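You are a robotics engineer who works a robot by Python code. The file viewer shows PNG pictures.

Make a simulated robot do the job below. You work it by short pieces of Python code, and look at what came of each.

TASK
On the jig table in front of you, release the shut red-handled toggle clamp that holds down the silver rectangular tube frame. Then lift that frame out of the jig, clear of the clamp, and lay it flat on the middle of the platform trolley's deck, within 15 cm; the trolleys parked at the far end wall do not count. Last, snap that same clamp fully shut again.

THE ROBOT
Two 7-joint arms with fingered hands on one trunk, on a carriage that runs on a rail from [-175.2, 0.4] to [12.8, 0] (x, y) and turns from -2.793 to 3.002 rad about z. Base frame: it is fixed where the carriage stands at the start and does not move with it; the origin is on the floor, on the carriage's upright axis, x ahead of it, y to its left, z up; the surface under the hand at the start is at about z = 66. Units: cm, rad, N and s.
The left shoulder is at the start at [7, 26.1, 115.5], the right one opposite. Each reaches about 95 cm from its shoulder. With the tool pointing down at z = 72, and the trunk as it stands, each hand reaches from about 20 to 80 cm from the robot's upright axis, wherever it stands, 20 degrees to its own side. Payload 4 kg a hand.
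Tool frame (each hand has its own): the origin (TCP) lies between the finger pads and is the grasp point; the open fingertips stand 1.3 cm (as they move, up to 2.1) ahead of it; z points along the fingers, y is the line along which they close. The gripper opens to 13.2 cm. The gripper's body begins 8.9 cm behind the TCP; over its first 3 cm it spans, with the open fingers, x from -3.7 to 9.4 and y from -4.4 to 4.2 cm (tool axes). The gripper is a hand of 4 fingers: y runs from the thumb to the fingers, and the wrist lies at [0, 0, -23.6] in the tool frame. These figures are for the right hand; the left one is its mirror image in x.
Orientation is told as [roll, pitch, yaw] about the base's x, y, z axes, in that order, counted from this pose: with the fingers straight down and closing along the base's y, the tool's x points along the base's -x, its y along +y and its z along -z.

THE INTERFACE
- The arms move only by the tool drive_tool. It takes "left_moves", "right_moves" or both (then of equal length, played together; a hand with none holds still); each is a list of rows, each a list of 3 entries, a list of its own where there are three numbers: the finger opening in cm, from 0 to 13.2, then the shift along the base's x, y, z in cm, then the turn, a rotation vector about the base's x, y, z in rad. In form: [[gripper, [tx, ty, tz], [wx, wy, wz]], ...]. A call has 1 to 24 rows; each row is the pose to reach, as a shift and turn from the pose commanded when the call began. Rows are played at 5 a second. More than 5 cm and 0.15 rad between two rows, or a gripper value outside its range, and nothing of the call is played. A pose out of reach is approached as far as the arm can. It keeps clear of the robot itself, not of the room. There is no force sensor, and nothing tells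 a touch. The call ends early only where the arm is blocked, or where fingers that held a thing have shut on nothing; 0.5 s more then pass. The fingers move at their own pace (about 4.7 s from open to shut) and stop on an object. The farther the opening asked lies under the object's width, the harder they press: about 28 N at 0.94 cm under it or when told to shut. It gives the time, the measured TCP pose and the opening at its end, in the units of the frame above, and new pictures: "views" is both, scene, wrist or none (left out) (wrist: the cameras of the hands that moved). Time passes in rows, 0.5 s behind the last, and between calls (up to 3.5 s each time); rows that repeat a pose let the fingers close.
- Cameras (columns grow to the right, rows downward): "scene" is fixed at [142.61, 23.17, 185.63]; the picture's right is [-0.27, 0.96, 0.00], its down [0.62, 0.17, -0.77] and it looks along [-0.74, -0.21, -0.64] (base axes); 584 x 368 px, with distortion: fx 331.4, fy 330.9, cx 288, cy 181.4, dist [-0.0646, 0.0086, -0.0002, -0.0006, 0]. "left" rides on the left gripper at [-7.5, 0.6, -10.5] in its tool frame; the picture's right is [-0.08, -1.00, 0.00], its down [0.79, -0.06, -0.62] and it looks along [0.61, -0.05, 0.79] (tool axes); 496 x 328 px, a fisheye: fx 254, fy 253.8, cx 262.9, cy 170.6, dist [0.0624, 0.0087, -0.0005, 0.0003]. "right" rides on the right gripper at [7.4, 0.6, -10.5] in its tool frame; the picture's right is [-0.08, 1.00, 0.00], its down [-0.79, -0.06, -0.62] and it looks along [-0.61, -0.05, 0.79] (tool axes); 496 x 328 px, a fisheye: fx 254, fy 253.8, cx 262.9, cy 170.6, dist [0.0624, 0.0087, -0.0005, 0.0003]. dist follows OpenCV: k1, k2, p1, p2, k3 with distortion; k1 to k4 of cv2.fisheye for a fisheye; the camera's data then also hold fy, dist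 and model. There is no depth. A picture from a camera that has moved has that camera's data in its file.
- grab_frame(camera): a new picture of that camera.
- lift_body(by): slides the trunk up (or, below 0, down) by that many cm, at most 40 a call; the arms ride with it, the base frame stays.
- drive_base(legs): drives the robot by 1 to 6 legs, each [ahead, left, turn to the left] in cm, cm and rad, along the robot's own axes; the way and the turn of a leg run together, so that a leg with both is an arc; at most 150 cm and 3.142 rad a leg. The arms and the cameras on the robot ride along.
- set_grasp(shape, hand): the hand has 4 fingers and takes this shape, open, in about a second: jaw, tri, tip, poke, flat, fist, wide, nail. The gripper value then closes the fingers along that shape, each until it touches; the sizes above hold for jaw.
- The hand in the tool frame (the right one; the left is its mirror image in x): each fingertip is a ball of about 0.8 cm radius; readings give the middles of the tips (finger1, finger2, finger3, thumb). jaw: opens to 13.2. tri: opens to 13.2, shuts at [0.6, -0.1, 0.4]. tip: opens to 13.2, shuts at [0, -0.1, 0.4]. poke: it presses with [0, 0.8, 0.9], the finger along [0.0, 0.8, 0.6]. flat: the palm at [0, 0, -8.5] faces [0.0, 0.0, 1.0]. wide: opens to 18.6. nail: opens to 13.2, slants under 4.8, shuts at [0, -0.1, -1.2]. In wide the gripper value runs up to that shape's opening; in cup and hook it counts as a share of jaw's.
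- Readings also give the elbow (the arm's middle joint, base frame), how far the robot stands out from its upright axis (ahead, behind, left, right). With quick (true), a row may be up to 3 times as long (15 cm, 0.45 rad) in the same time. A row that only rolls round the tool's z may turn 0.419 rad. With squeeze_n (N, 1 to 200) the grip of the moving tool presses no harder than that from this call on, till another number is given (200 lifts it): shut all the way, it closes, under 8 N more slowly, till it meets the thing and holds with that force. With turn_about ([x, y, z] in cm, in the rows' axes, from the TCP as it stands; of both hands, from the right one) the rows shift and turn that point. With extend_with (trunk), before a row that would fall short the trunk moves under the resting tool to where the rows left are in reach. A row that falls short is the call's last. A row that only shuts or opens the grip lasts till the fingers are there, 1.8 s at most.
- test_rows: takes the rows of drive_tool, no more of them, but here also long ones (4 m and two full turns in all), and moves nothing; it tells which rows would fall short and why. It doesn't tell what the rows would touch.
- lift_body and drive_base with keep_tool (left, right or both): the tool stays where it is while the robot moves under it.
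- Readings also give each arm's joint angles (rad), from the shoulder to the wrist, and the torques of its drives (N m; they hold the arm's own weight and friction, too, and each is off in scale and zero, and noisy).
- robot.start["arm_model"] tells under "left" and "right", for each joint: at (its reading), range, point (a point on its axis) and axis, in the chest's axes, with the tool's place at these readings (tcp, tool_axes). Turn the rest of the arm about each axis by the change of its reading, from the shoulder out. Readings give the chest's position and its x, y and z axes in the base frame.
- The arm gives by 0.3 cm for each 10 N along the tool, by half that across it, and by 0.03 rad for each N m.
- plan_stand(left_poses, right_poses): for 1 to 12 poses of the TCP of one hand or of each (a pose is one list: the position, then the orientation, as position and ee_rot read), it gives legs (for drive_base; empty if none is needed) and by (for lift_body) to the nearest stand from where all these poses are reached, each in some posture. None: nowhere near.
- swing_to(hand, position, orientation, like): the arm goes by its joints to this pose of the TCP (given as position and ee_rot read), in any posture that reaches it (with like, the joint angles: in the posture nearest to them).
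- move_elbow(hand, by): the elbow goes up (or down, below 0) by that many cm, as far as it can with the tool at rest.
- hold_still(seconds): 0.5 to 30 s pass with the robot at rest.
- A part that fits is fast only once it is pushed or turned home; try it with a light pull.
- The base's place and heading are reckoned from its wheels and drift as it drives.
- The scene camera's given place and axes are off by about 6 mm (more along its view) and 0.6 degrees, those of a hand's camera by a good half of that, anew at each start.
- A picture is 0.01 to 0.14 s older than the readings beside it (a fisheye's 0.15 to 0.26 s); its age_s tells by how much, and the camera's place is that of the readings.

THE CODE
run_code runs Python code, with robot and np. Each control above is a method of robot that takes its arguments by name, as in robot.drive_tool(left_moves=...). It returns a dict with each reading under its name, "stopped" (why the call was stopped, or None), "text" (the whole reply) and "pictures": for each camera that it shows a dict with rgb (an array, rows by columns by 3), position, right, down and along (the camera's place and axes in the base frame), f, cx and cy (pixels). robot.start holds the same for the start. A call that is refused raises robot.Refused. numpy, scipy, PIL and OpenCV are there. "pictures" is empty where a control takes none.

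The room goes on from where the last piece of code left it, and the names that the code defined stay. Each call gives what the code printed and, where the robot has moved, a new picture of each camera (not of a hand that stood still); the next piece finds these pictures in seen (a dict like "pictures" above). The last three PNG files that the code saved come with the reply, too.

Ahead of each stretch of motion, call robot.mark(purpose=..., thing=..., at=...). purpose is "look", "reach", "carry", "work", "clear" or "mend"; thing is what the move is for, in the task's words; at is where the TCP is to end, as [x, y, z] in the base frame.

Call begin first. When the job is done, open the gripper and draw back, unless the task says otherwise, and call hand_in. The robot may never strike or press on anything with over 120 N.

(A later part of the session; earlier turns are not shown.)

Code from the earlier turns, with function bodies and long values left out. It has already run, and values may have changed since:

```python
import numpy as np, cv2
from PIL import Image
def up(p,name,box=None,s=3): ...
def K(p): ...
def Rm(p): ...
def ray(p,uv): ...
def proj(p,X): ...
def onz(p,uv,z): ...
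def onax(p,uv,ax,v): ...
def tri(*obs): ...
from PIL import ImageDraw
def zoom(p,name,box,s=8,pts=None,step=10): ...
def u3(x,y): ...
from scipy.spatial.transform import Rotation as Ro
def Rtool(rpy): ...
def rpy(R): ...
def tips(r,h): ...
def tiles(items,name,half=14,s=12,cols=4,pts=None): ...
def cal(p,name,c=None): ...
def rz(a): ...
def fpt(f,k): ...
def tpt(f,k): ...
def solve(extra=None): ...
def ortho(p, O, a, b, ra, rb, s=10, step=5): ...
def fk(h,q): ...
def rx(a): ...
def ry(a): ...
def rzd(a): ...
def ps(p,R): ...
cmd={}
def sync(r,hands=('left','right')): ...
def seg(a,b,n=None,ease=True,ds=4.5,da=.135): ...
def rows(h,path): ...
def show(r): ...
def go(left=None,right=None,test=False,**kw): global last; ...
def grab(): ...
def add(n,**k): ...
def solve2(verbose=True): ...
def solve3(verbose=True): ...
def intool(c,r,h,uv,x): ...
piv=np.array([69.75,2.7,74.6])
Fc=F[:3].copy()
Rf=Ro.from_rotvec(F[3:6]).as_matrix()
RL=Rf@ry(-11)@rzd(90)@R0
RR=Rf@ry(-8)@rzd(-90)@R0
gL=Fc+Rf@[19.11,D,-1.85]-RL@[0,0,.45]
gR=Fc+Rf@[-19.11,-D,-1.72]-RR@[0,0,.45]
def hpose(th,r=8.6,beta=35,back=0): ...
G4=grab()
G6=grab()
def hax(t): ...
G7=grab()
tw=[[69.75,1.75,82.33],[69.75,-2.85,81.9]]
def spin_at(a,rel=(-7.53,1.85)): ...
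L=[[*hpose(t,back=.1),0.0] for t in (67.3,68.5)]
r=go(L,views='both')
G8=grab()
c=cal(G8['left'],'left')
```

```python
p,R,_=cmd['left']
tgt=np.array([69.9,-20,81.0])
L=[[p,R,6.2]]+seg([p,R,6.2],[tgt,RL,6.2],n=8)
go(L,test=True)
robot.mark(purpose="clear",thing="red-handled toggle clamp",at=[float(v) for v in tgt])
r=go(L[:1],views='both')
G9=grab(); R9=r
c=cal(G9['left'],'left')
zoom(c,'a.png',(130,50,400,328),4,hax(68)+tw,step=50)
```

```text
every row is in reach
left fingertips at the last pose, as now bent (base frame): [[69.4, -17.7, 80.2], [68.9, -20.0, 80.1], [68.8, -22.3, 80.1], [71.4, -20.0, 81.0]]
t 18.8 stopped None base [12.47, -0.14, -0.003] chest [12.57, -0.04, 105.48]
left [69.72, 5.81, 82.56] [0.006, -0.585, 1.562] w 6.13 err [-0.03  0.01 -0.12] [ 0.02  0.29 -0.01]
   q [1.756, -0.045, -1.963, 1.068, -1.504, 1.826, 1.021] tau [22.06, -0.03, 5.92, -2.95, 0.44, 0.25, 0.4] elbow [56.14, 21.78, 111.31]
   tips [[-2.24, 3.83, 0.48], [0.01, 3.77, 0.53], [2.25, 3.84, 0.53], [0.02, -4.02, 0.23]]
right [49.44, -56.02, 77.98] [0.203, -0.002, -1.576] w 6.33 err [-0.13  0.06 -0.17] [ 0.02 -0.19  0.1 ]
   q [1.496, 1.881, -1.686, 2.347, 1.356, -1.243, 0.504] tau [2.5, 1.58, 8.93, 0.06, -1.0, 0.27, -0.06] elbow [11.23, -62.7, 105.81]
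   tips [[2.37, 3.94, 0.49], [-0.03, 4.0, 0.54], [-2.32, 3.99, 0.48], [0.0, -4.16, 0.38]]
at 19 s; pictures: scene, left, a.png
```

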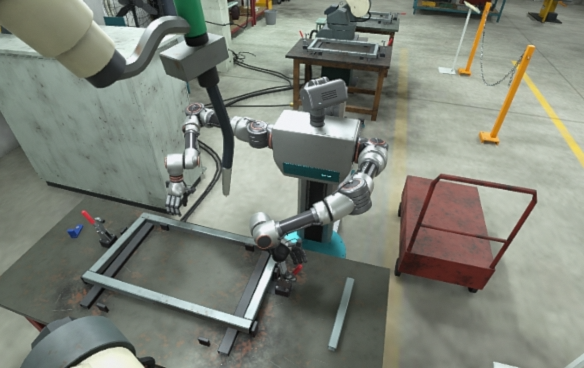

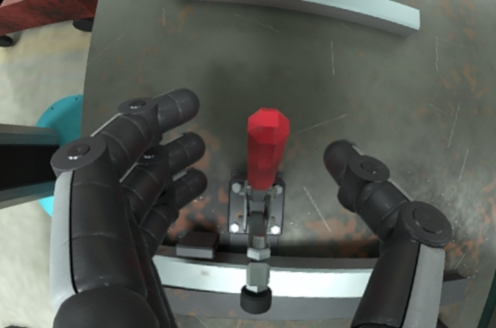

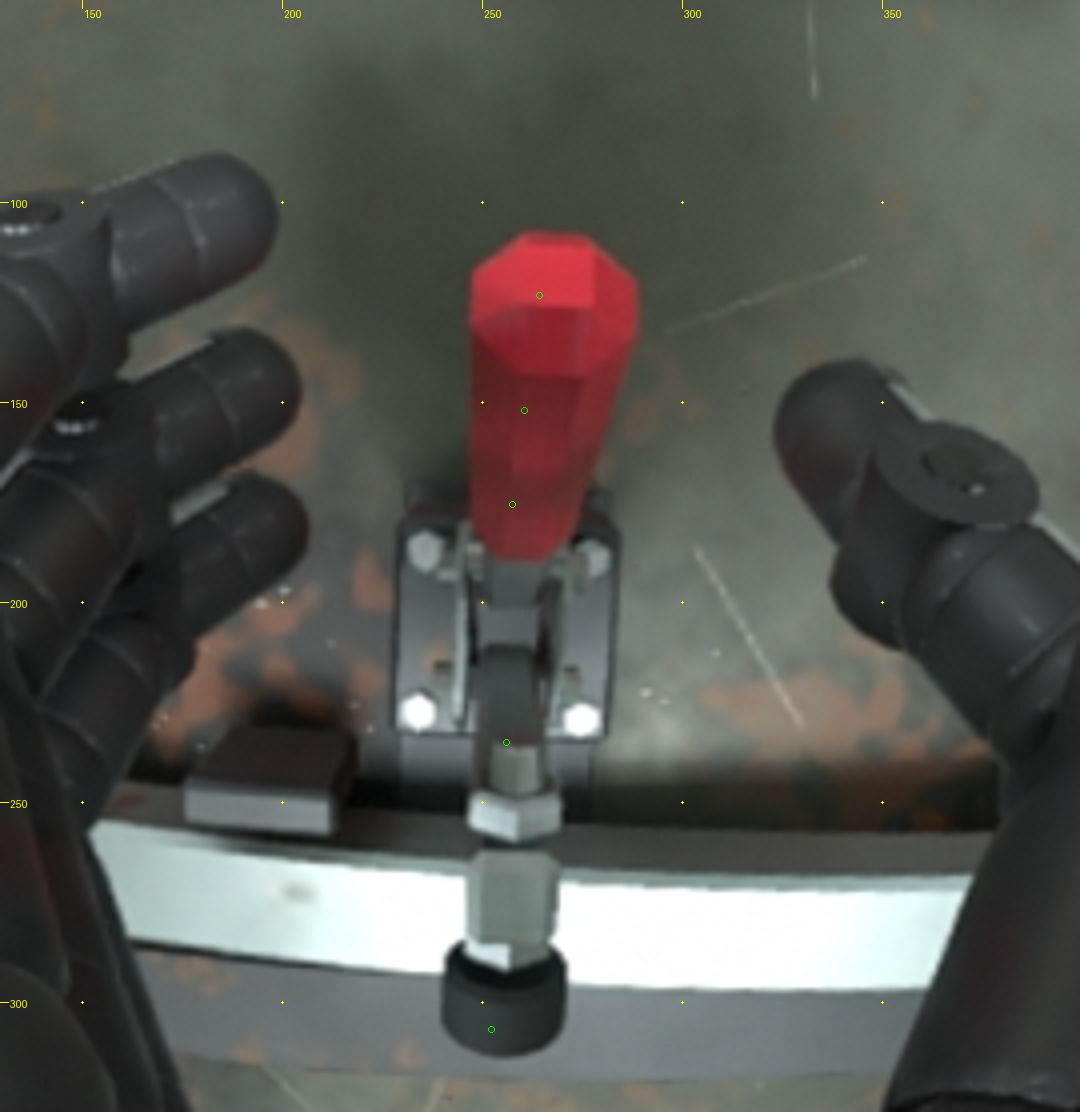

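```python
r=go(L[1:])
robot.mark(purpose="reach",thing="silver rectangular tube frame",at=[float(v) for v in gL])
r=robot.drive_base(legs=[[0,0,-0.785]],keep_tool='both'); last=r; show(r)
G10=grab(); R10=r
up(G10['scene'],'a.png',None,3)
```

```text
t 20.9 stopped None base [12.47, -0.14, -0.003] chest [12.56, -0.03, 105.48]
left [69.85, -19.91, 80.78] [-0.246, 0.001, 1.568] w 6.18 err [-0.05  0.09 -0.22] [0.08 0.35 0.24]
   q [1.663, -0.328, -1.768, 0.845, -1.583, 1.365, 1.183] tau [20.3, -0.18, 5.81, -1.88, 0.49, -0.36, 0.43] elbow [53.54, 11.28, 108.01]
   tips [[-2.24, 3.83, 0.48], [0.02, 3.89, 0.54], [2.25, 3.84, 0.53], [0.02, -4.02, 0.23]]
right [49.43, -56.01, 77.99] [0.203, -0.002, -1.574] w 6.33 err [-0.14  0.07 -0.16] [ 0.02 -0.19  0.21]
   q [1.496, 1.881, -1.686, 2.347, 1.356, -1.243, 0.504] tau [2.61, 1.84, 8.65, 0.05, -0.94, 0.3, -0.11] elbow [11.23, -62.7, 105.81]
   tips [[2.37, 3.94, 0.49], [-0.03, 4.0, 0.54], [-2.32, 3.99, 0.48], [0.0, -4.16, 0.38]]
t 27.6 stopped None base [12.67, -0.27, -0.765] chest [12.56, 0.0, 105.57]
left [70.3, -18.99, 80.82] [-0.252, 0.004, 1.577] w 6.18 err [ 0.4   1.01 -0.18] [-0.1   0.01  0.75]
   q [1.838, 0.784, -1.946, 1.796, -1.679, 1.396, 1.784] tau [17.5, -3.73, 7.75, -1.97, 0.54, -0.19, 0.38] elbow [72.41, 12.25, 111.88]
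   tips [[-2.24, 3.83, 0.48], [0.02, 3.89, 0.54], [2.25, 3.84, 0.53], [0.02, -4.02, 0.23]]
right [50.35, -55.52, 78.1] [0.199, 0.002, -1.564] w 6.33 err [ 0.78  0.56 -0.05] [0.25 0.04 0.79]
   q [1.538, 0.557, -1.662, 1.703, 1.454, -1.283, 0.393] tau [22.36, 0.76, 10.07, -0.34, -1.04, 0.25, -0.06] elbow [11.46, -59.02, 104.29]
   tips [[2.37, 3.94, 0.49], [-0.03, 4.0, 0.54], [-2.32, 3.99, 0.48], [0.0, -4.16, 0.38]]
at 28 s; pictures: scene, right, left, a.png
```

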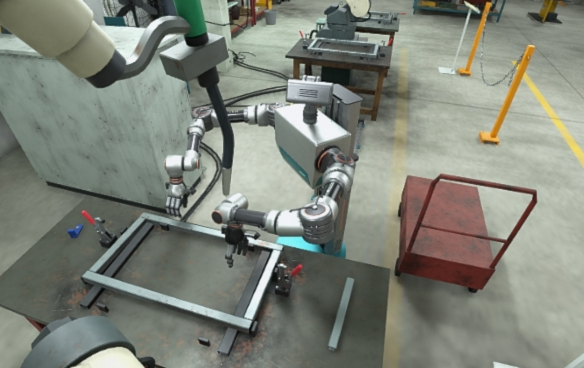

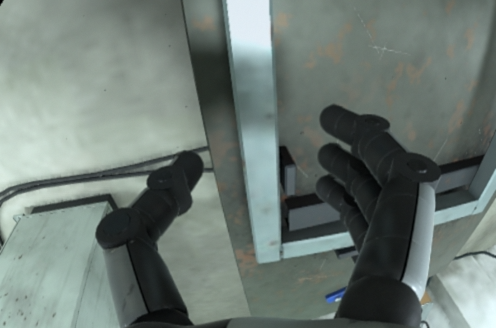

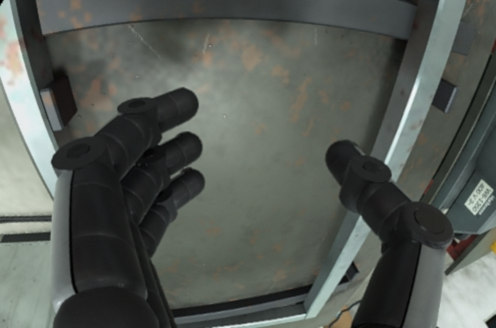

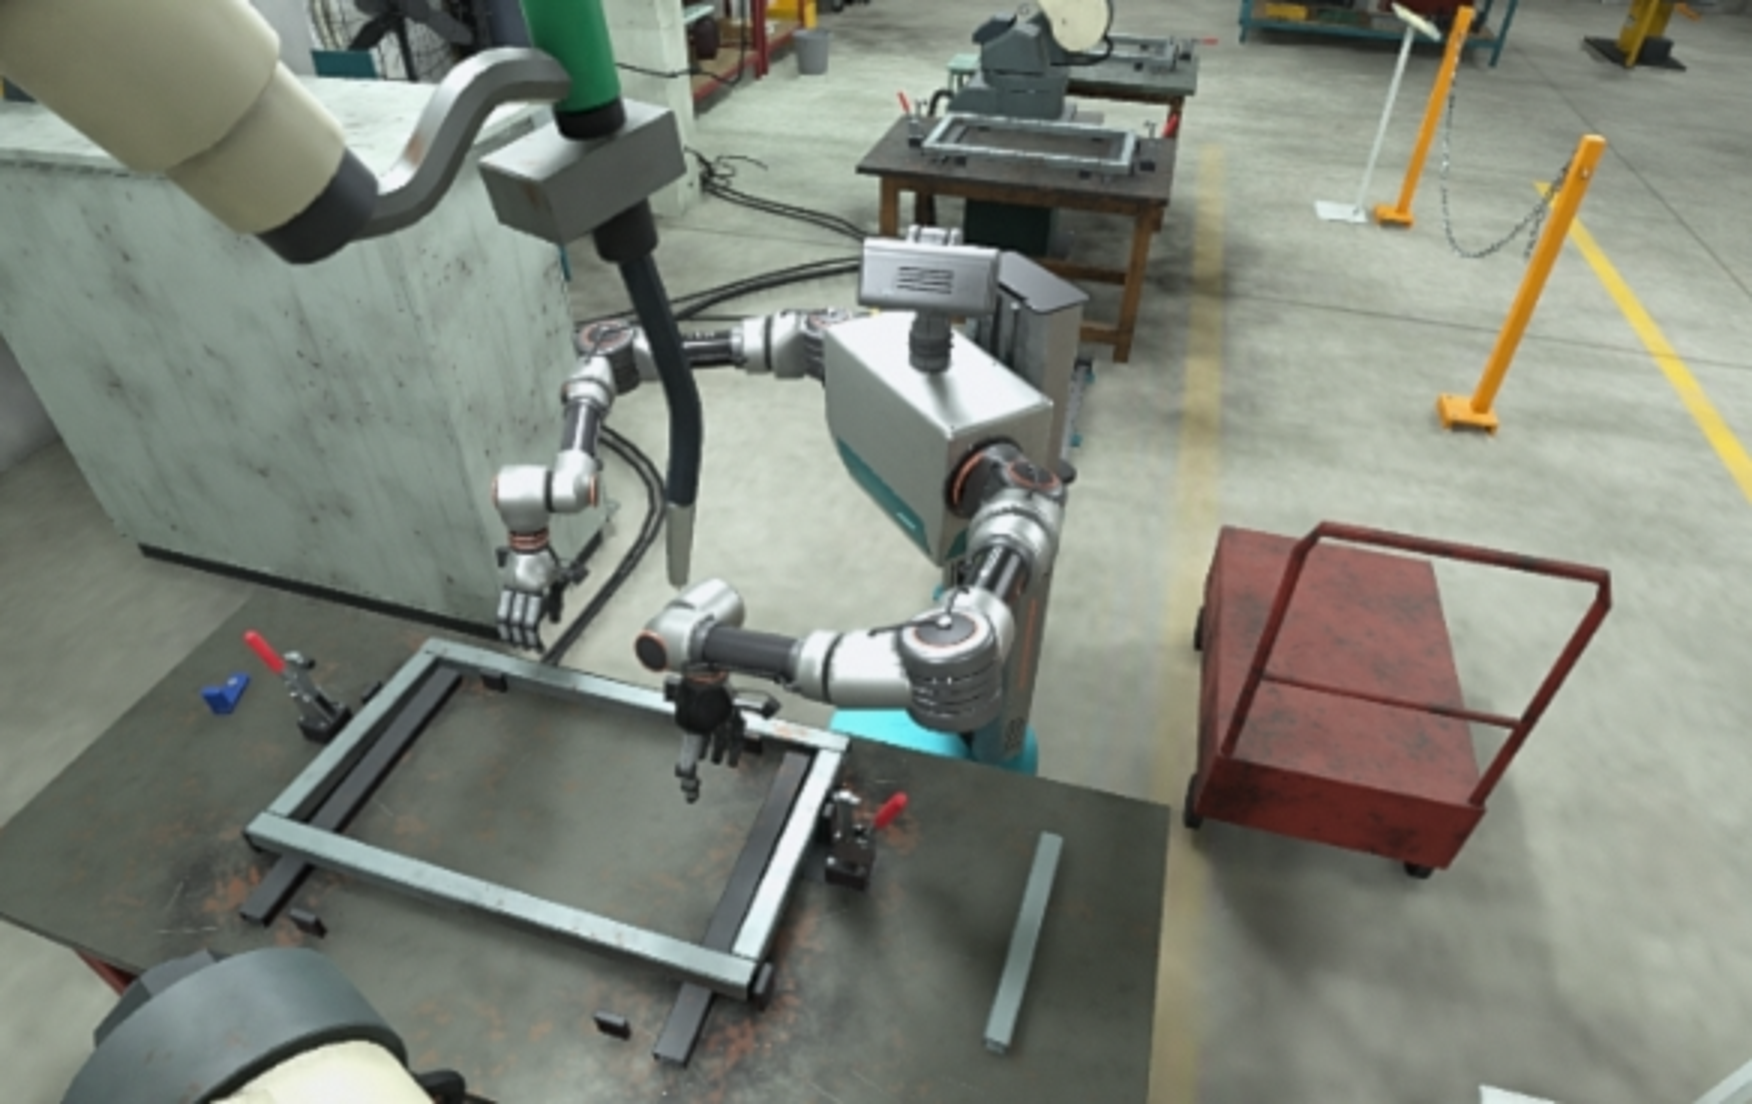

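```python
sync(R10)
def frame_lines(c,R):
    out=[]
    for a,b,z in((20.86,36.5,0),(17.36,33,0)):
        q=[(a,b),(a,-b),(-a,-b),(-a,b),(a,b)]
        for i in range(4): out.append(c+np.linspace([*q[i],z],[*q[i+1],z],60)@R.T)
    return out
def overlay(p,lines,name,s=3,box=None):
    box=box or (0,0,p['rgb'].shape[1],p['rgb'].shape[0])
    im=Image.fromarray(p['rgb']).crop(box); im=im.resize((im.width*s,im.height*s),Image.BICUBIC); d=ImageDraw.Draw(im)
    for X in lines:
        ok=(X-p['position'])@p['along']>1
        if ok.sum()<2: continue
        uv=(proj(p,X[ok])-box[:2]+.5)*s; d.line([tuple(u) for u in uv],fill='red',width=1)
    im.save(name)
overlay(cal(G10['right'],'right'),frame_lines(Fc,Rf),'a.png');overlay(cal(G10['left'],'left'),frame_lines(Fc,Rf),'b.png');overlay(cal(G4['right'],'right'),frame_lines(Fc,Rf),'c.png')
print(R10['chest axes'])
```

```text
[[0.7192, -0.6948, 0.0], [0.6948, 0.7192, -0.0002], [0.0001, 0.0002, 1.0]]
at 28 s; pictures: a.png, b.png, c.png
```

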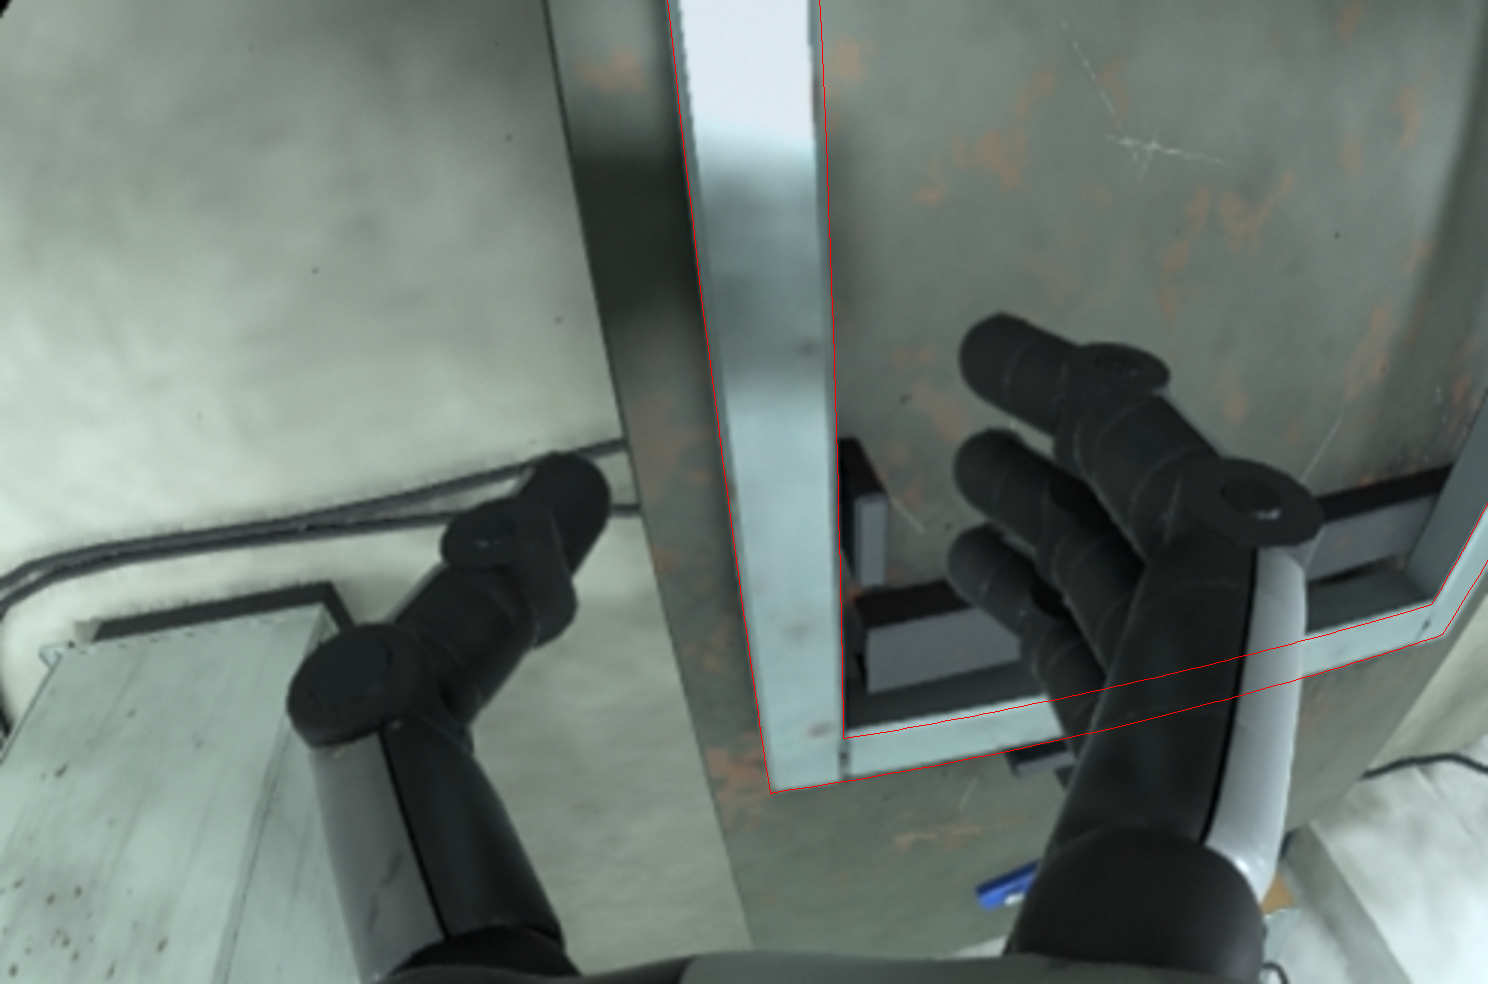

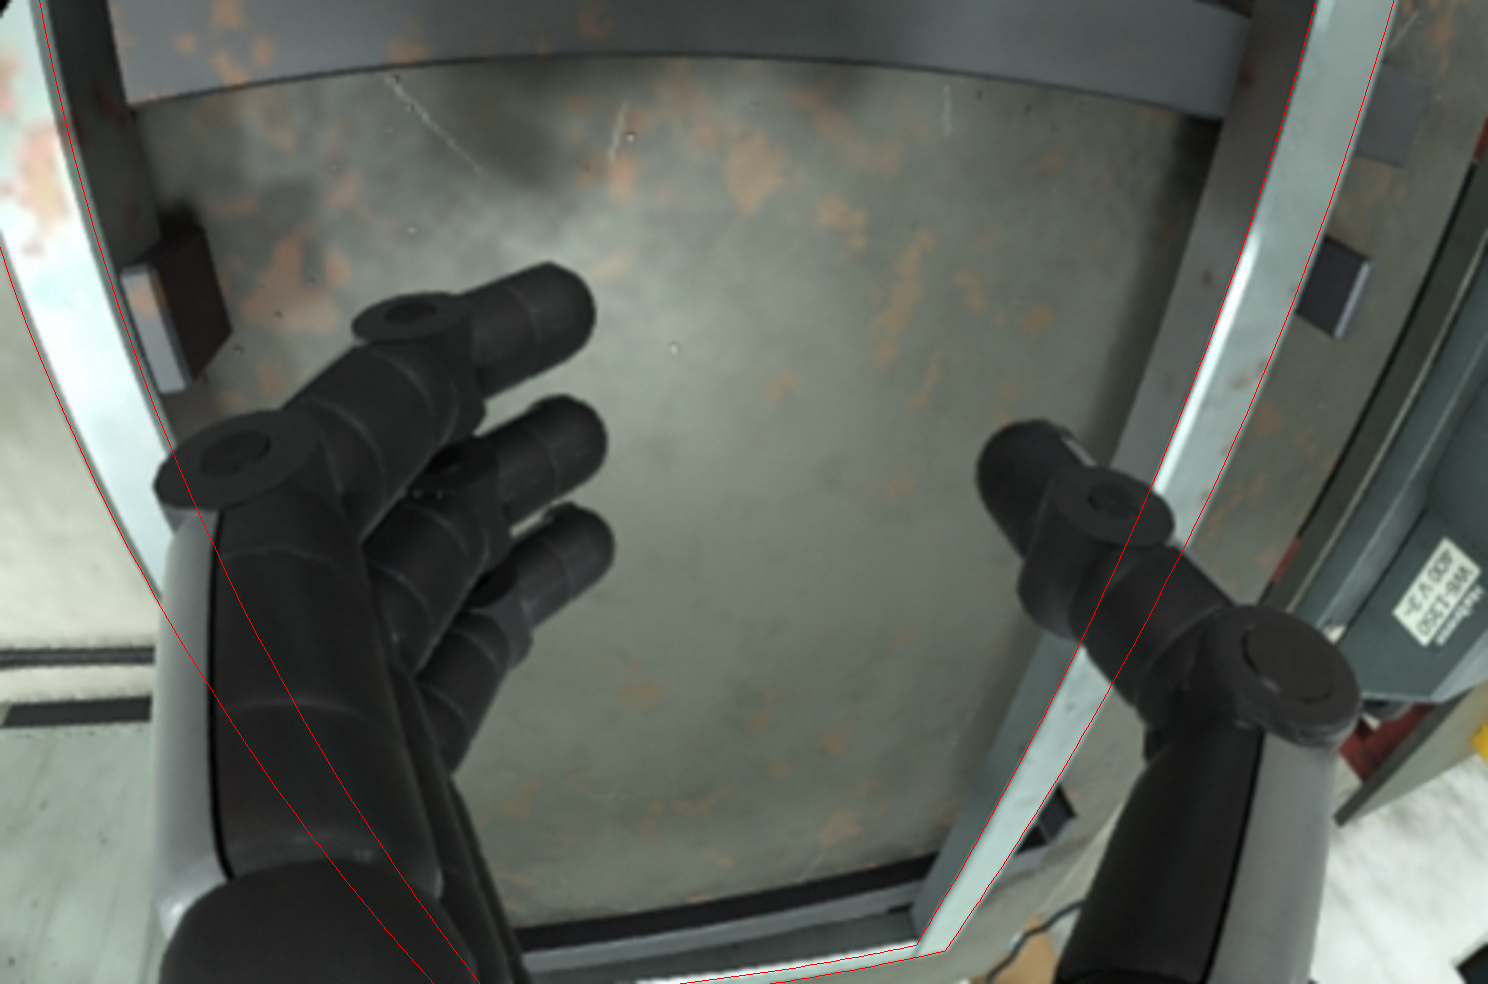

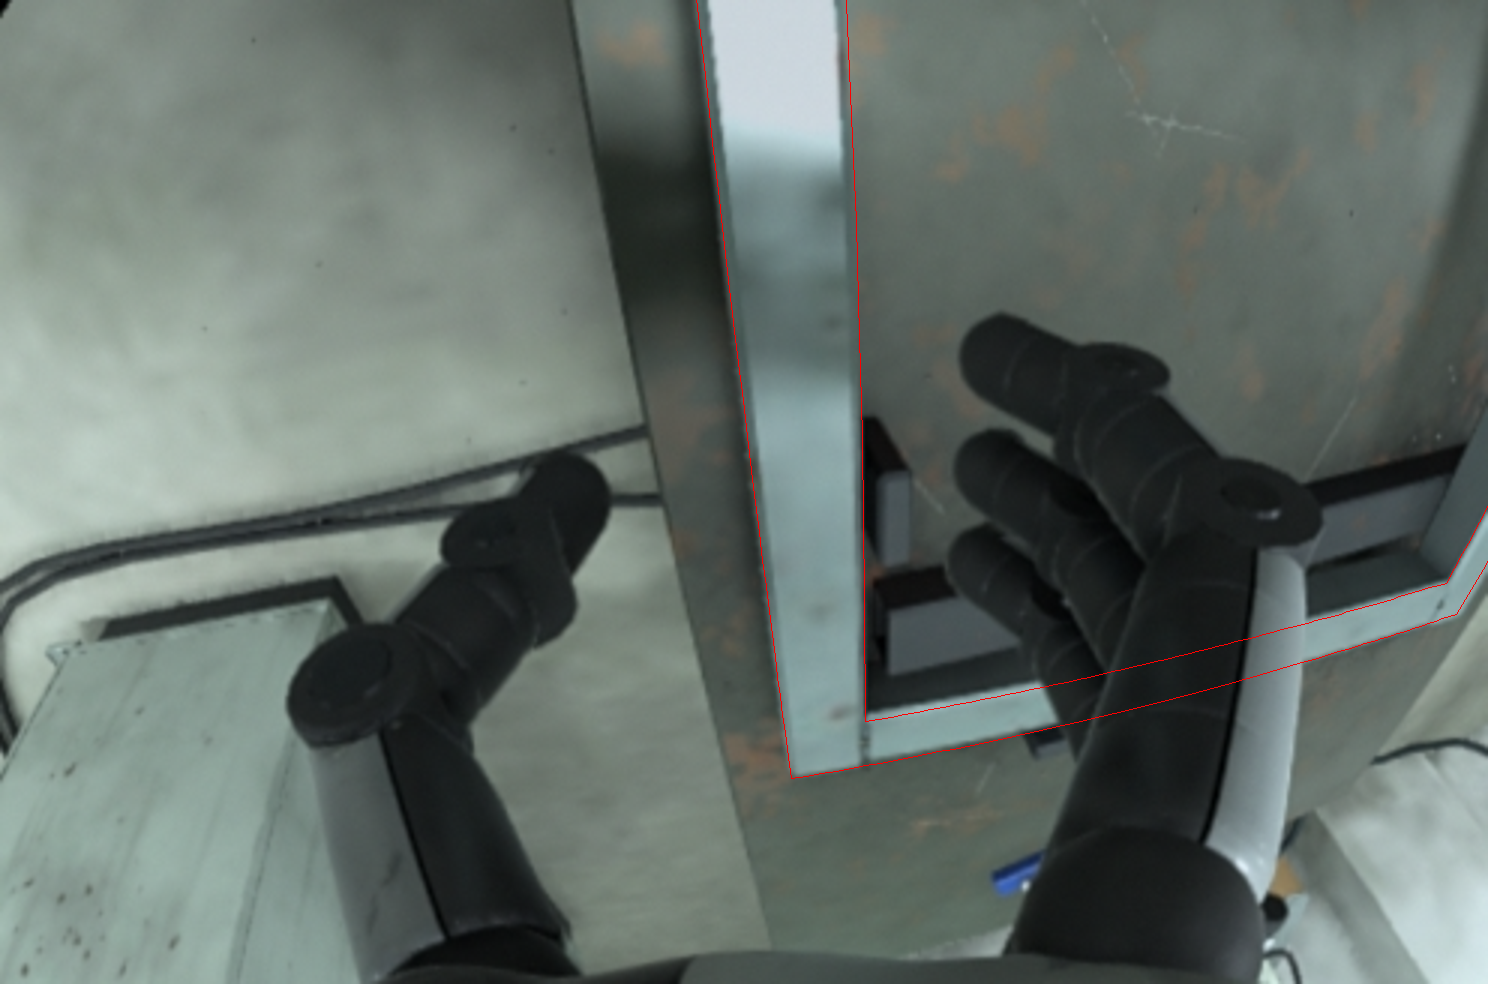

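```python
def bez(a,mid,b,n):
    w=np.ones(n); w[0]=.5; w[-1]=.6; rv=Ro.from_matrix(b[1]@a[1].T).as_rotvec(); out=[]
    cp=[a[0]]+[np.array(m,float) for m in mid]+[b[0]]
    for t in np.cumsum(w)/w.sum():
        q=list(cp)
        while len(q)>1: q=[(1-t)*u+t*v for u,v in zip(q,q[1:])]
        out.append([q[0],Ro.from_rotvec(rv*t).as_matrix()@a[1],a[2]+(b[2]-a[2])*t])
    return out
gL2=gL+[0,.1,.12]; gR2=gR+[0,.1,.12]
L=bez(cmd['left'],[gL2-RL[:,2]*12,gL2-RL[:,2]*7],[gL2,RL,5.8],12); Rr=bez(cmd['right'],[gR2-RR[:,2]*7],[gR2,RR,5.8],12)
print(np.array([l[0] for l in L]))
go(L,Rr,test=True)
```

```text
[[ 72.45 -20.18  80.97]
 [ 76.22 -22.25  81.04]
 [ 79.36 -23.93  80.85]
 [ 81.91 -25.27  80.39]
 [ 83.97 -26.29  79.7 ]
 [ 85.59 -27.05  78.8 ]
 [ 86.84 -27.59  77.69]
 [ 87.8  -27.93  76.4 ]
 [ 88.54 -28.14  74.95]
 [ 89.11 -28.23  73.36]
 [ 89.6  -28.27  71.64]
 [ 89.88 -28.27  70.56]]
every row is in reach
left fingertips at the last pose, as now bent (base frame): [[86.2, -26.0, 69.1], [86.2, -28.3, 69.1], [86.1, -30.6, 69.1], [93.8, -28.4, 71.3]]
right fingertips at the last pose, as now bent (base frame): [[55.5, -53.7, 68.6], [55.5, -56.0, 68.6], [55.5, -58.3, 68.6], [47.5, -56.0, 67.1]]
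at 28 s; pictures: scene
```

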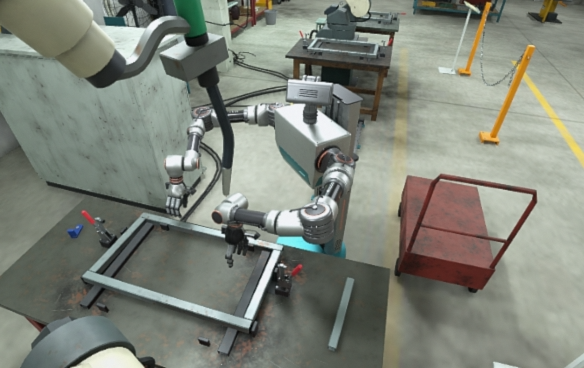

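```python
r=go(L,Rr,views='both')
G11=grab(); R11=r
overlay(cal(G11['right'],'right'),frame_lines(Fc,Rf),'a.png');overlay(cal(G11['left'],'left'),frame_lines(Fc,Rf),'b.png'); up(G11['scene'],'c.png',(50,120,400,368),4)
for h in('left','right'): print(h,(tips(r,h)-Fc)@Rf)
```

```text
t 30.3 stopped None base [12.67, -0.27, -0.765] chest [12.52, 0.01, 105.7]
left [89.55, -28.39, 70.64] [-0.25, 0.004, 1.56] w 5.93 err [-0.33 -0.12  0.08] [-0.1   0.12 -0.22]
   q [1.515, 0.49, -1.862, 0.784, -1.606, 1.189, 1.107] tau [24.67, -1.01, 5.35, -1.78, 0.44, -0.42, 0.43] elbow [70.49, 1.08, 102.74]
   tips [[-2.28, 3.72, 0.47], [0.0, 3.64, 0.54], [2.32, 3.81, 0.58], [-0.03, -3.88, 0.28]]
right [51.42, -56.0, 68.36] [0.198, -0.006, -1.583] w 5.87 err [-0.13  0.01 -0.11] [-0.21  0.1  -0.3 ]
   q [1.395, 0.494, -1.726, 1.576, 1.328, -1.15, 0.384] tau [22.9, 1.06, 9.6, 0.44, -1.07, 0.31, -0.09] elbow [13.18, -57.54, 99.44]
   tips [[2.34, 3.66, 0.51], [0.04, 3.67, 0.48], [-2.31, 3.71, 0.5], [-0.02, -3.92, 0.37]]
left [[15.15 16.27 -2.36]
 [15.23 13.99 -2.41]
 [15.06 11.67 -2.48]
 [22.57 14.   -0.73]]
right [[-15.6  -11.57  -1.26]
 [-15.61 -13.87  -1.22]
 [-15.58 -16.22  -1.23]
 [-23.14 -13.89  -2.16]]
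at 30 s; pictures: scene, right, left, a.png, b.png, c.png
```

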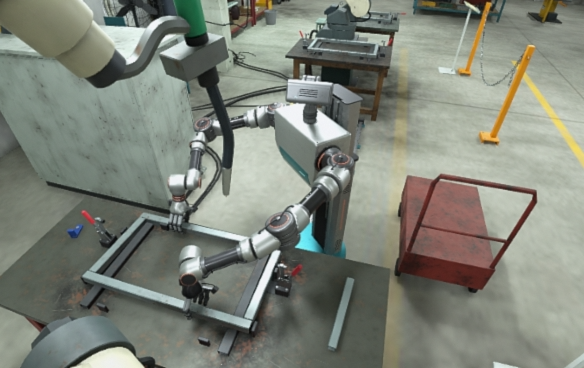

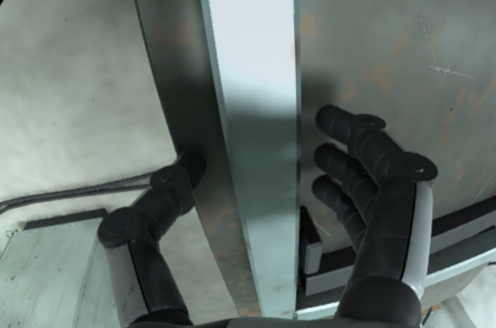

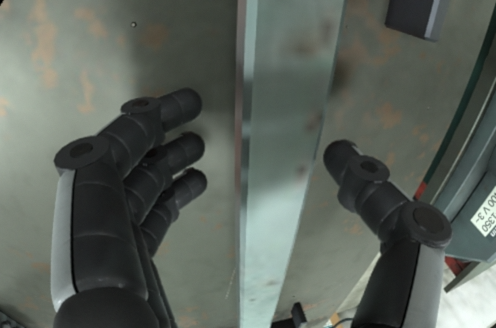

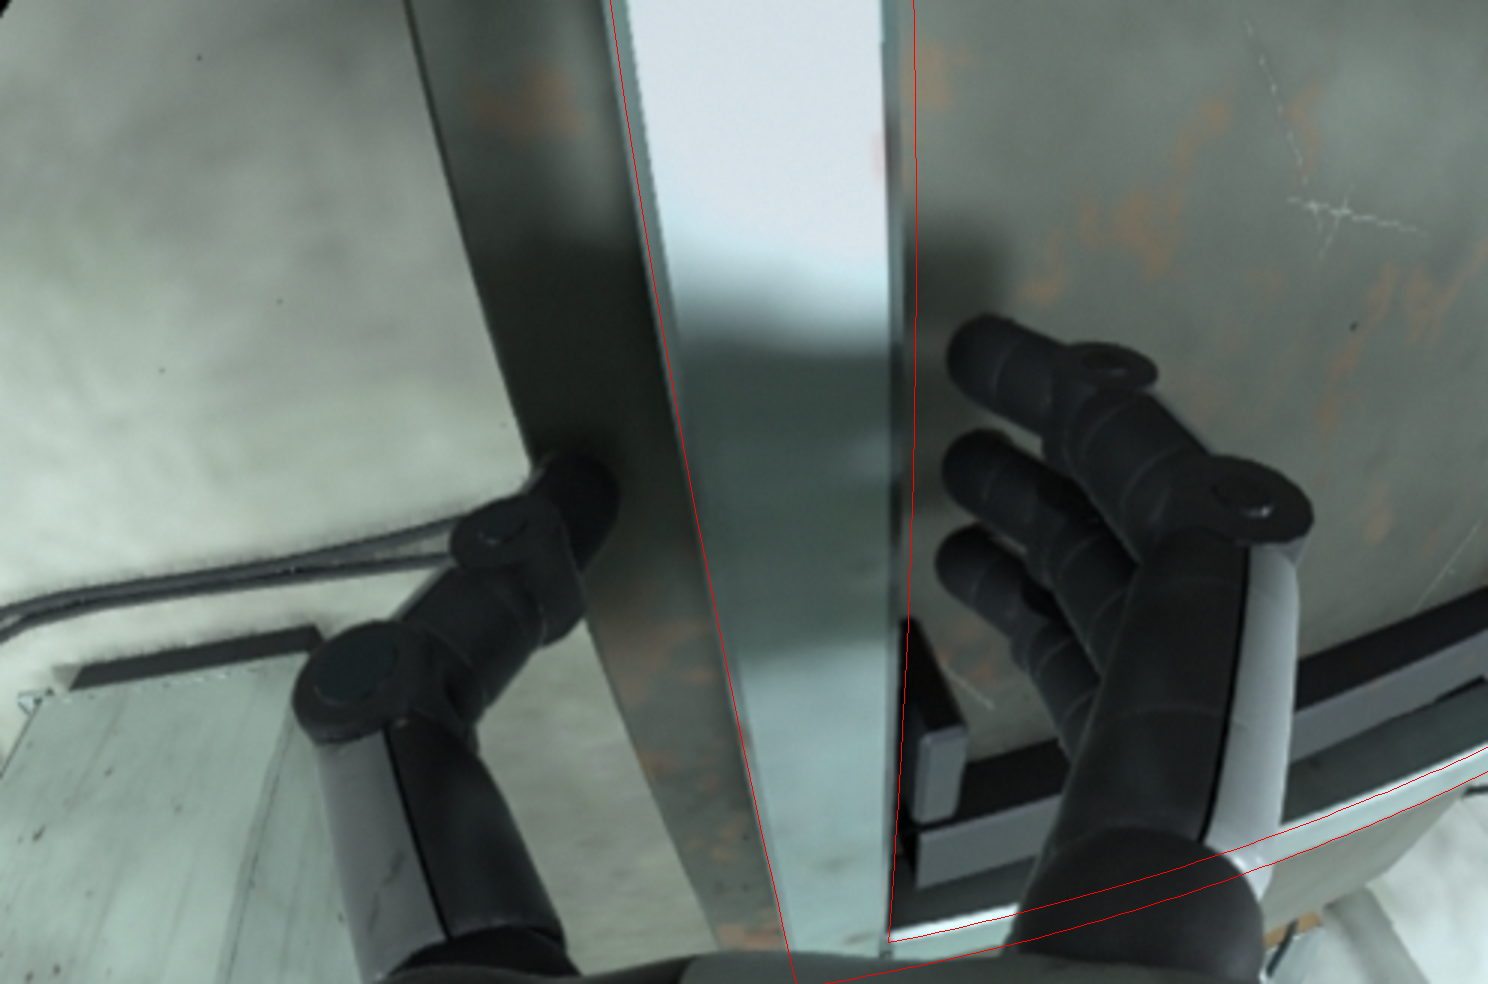

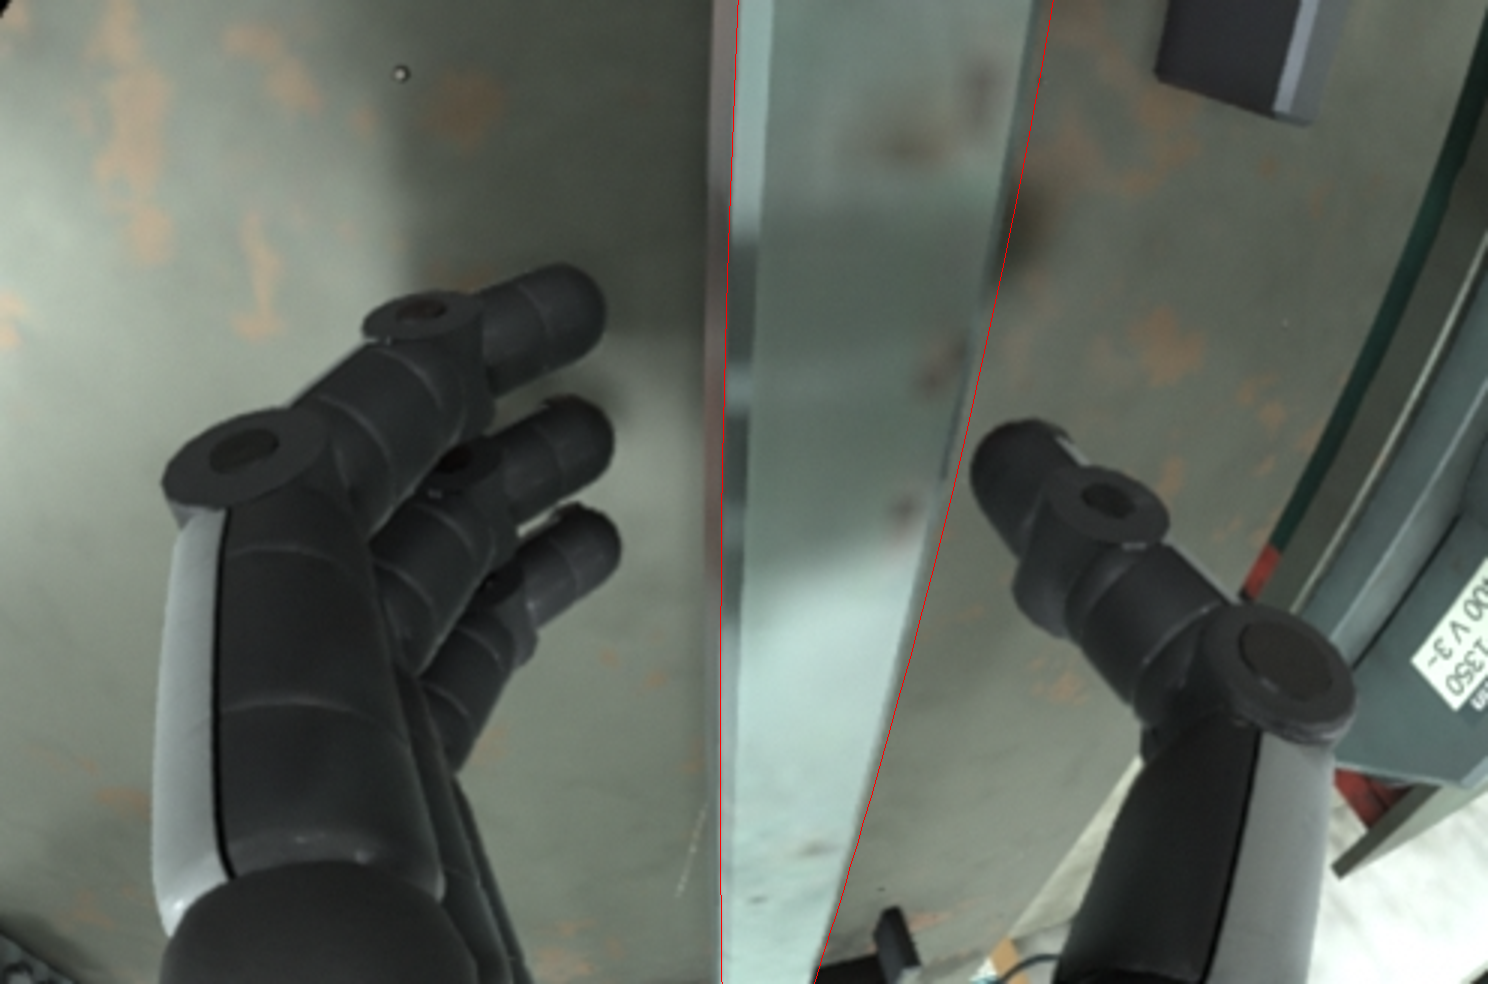

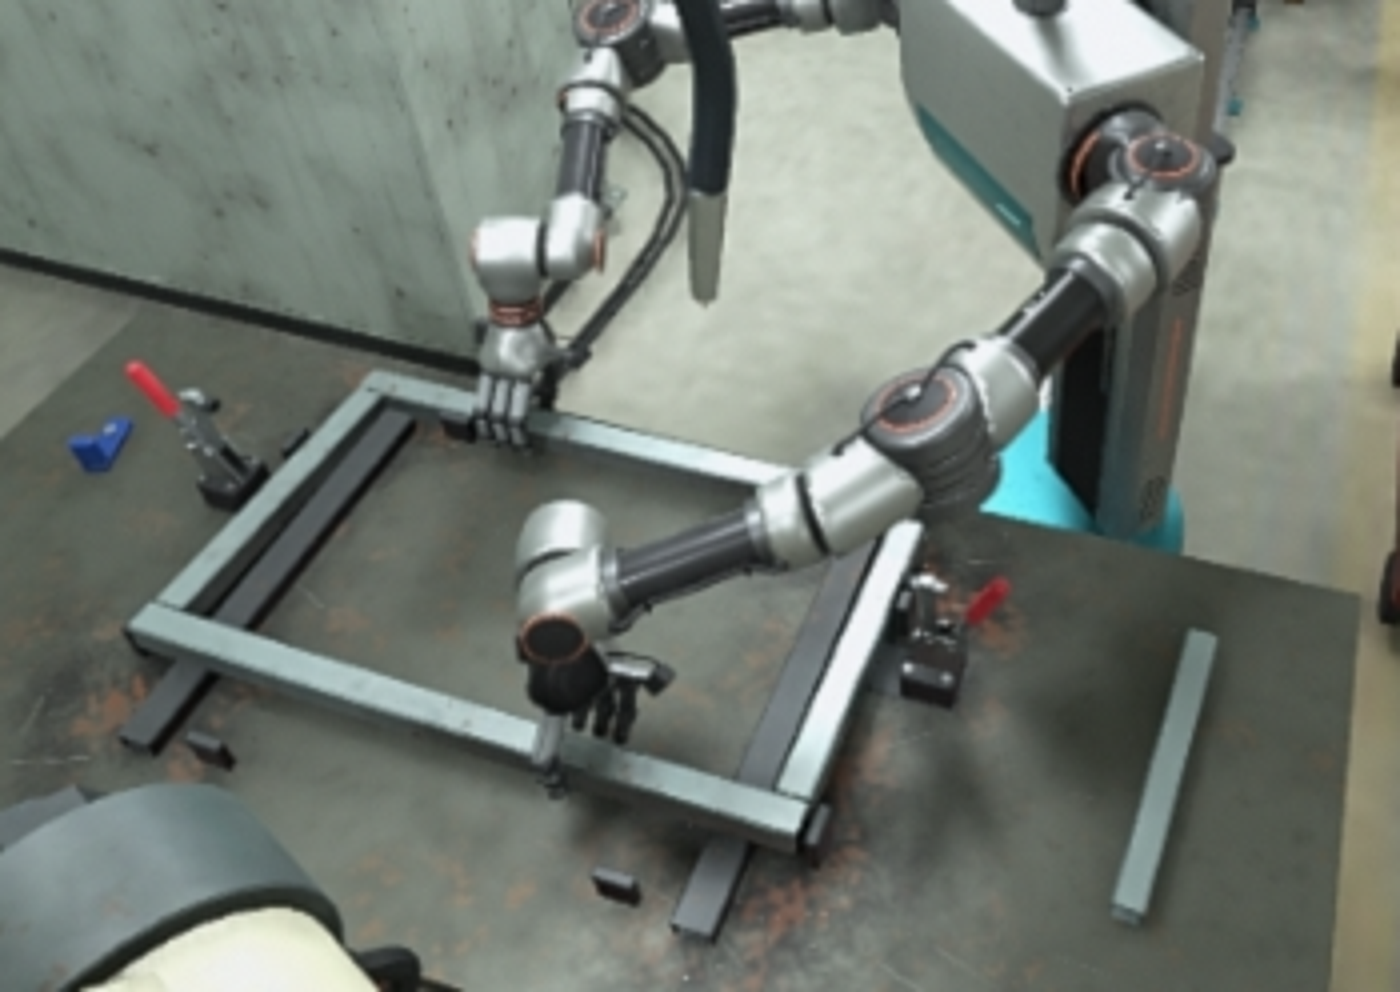

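```python
gL3=gL2+[.2,0,-.3]; gR3=gR2+[.05,0,-.15]
r=go([[gL3,RL,4.6],[gL3,RL,0]],[[gR3,RR,4.6],[gR3,RR,0]],views='both')
G12=grab(); R12=robot.grab_frame(camera='scene')
overlay(cal(G12['right'],'right'),frame_lines(Fc,Rf),'a.png',2);overlay(cal(G12['left'],'left'),frame_lines(Fc,Rf),'b.png',2)
for h in('left','right'): print(h,(tips(r,h)-Fc)@Rf)
R12=r
```

```text
t 32.4 stopped None base [12.68, -0.27, -0.765] chest [12.55, 0.01, 105.7]
left [89.97, -28.07, 70.39] [-0.246, 0.003, 1.561] w 3.21 err [-0.11  0.2   0.13] [-0.04  0.35 -0.16]
   q [1.506, 0.487, -1.859, 0.764, -1.6, 1.183, 1.091] tau [23.76, -1.72, 5.48, -2.04, 0.54, -0.27, 0.38] elbow [70.68, 0.88, 102.57]
   tips [[-2.26, 2.23, 0.49], [-0.08, 2.18, 0.46], [2.25, 2.25, 0.38], [-0.05, -2.58, 0.31]]
right [51.33, -55.96, 67.97] [0.198, -0.006, -1.582] w 3.12 err [-0.27  0.05 -0.35] [-0.21  0.1  -0.24]
   q [1.391, 0.49, -1.728, 1.573, 1.326, -1.147, 0.382] tau [22.37, 1.67, 8.68, 0.77, -0.76, -0.43, -0.06] elbow [13.39, -57.72, 99.2]
   tips [[2.23, 2.36, 0.44], [-0.05, 2.41, 0.51], [-2.33, 2.46, 0.46], [-0.07, -2.33, 0.35]]
left [[17.01 16.57 -2.36]
 [17.05 14.39 -2.32]
 [16.96 12.06 -2.25]
 [21.7  14.35 -1.29]]
right [[-17.01 -11.63  -1.76]
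 [-16.96 -13.91  -1.81]
 [-16.93 -16.19  -1.74]
 [-21.68 -13.91  -2.3 ]]
at 32 s; pictures: scene, right, left, a.png, b.png
```

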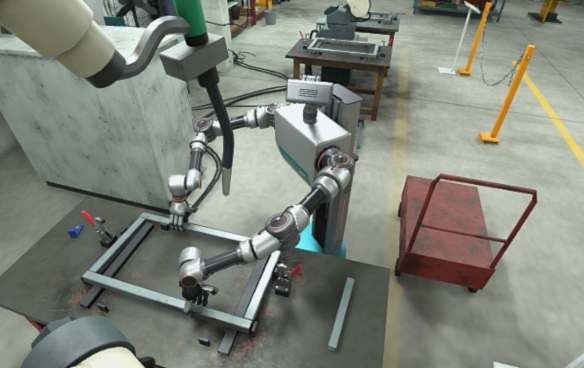

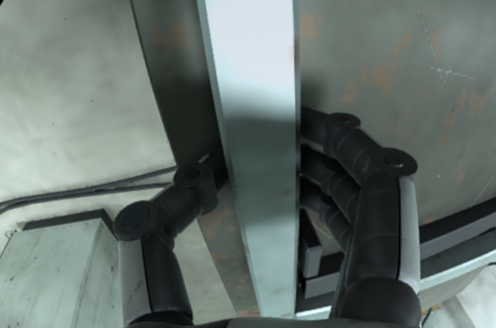

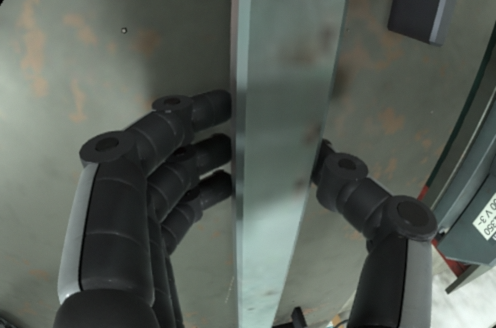

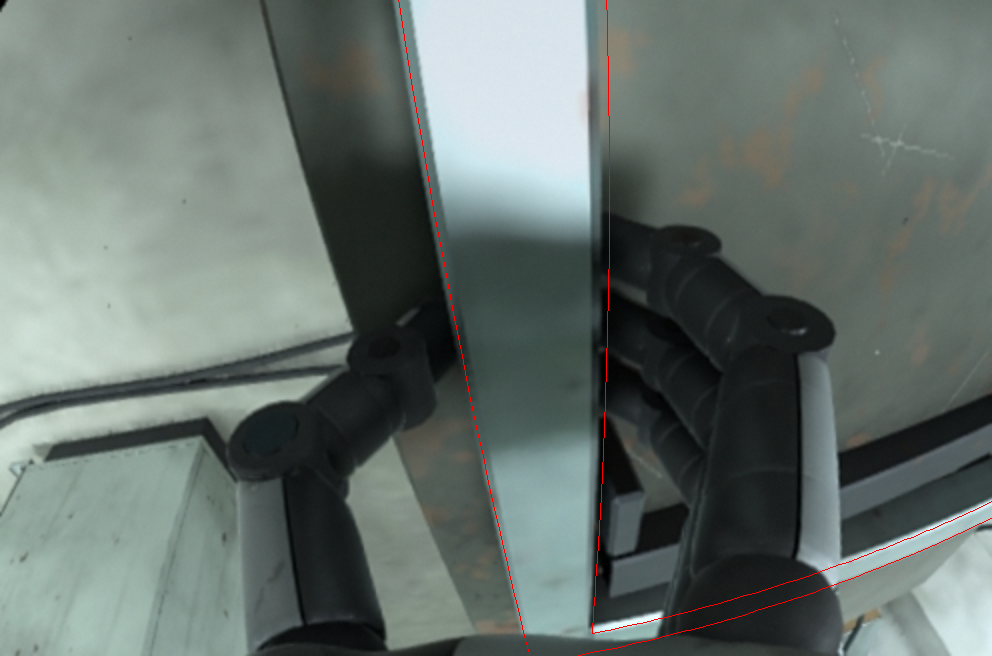

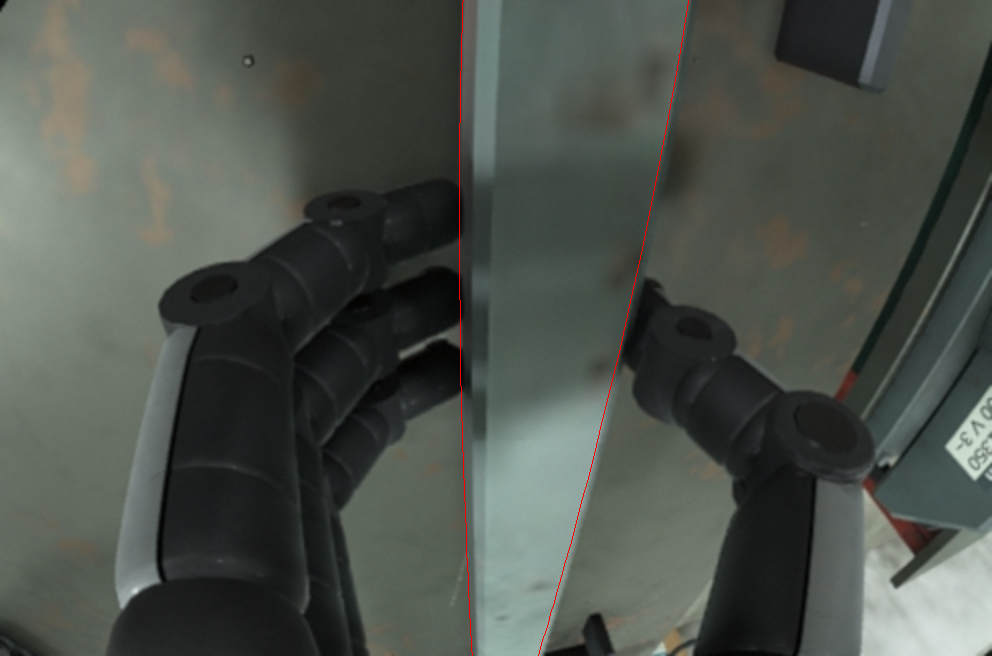

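```python
rel={h:(Rf.T@(cmd[h][0]-Fc),Rf.T@cmd[h][1]) for h in('left','right')}
relm={h:(Rf.T@(np.array(R12[h+'_position'])-Fc),Rf.T@Rtool(R12[h+'_ee_rot'])) for h in('left','right')}
fcmd=[Fc.copy(),Rf.copy(),0]
def both(fp): return [[[c+R@rel[h][0],R@rel[h][1],0.0] for c,R,_ in fp] for h in('left','right')]
def frame_from(r,h):
    R=Rtool(r[h+'_ee_rot'])@relm[h][1].T; return np.array(r[h+'_position'])-R@relm[h][0],R
def check(r,box=(50,100,400,368),s=4):
    G=grab()
    overlay(cal(G['right'],'right'),frame_lines(*frame_from(r,'right')),'a.png',2);overlay(cal(G['left'],'left'),frame_lines(*frame_from(r,'left')),'b.png',2)
    overlay(cal(G['scene'],'scene'),frame_lines(*fcmd[:2]),'c.png',s,box); return G
Rlev=rzd(-.39)
top=[Fc+[-6,0,18.5],Rlev,0]
robot.mark(purpose="carry",thing="silver rectangular tube frame",at=[-49,97,36])
fp=[[Fc+[-.1*z,0,z],Rf,0] for z in(.4,1.1,2,3.2,4.6,6)]
r=go(*both(fp),views='both'); fcmd=fp[-1]
G13=check(r); R13=r
```

```text
t 34.1 stopped None base [12.67, -0.27, -0.765] chest [12.77, -0.15, 105.58]
left [89.6, -28.51, 76.04] [-0.241, 0.002, 1.559] w 3.1 err [ 0.12 -0.24 -0.22] [ 0.02  0.64 -0.28]
   q [1.616, 0.517, -1.88, 0.846, -1.569, 1.267, 1.115] tau [36.24, -2.6, 10.78, -3.88, 0.56, -0.91, 0.38] elbow [70.91, 1.64, 106.1]
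   tips [[-2.3, 2.34, 0.51], [0.02, 2.31, 0.55], [2.31, 2.18, 0.5], [-0.02, -2.52, 0.29]]
right [51.09, -56.14, 73.86] [0.194, -0.005, -1.581] w 2.98 err [ 0.09 -0.13 -0.46] [-0.15  0.33 -0.19]
   q [1.477, 0.532, -1.684, 1.656, 1.391, -1.236, 0.398] tau [33.64, 0.17, 16.84, 0.03, -2.43, 1.05, -0.08] elbow [12.26, -58.62, 102.03]
   tips [[2.31, 2.28, 0.47], [0.01, 2.28, 0.51], [-2.34, 2.28, 0.54], [-0.07, -2.44, 0.26]]
at 34 s; pictures: scene, right, left, a.png, b.png, c.png
```

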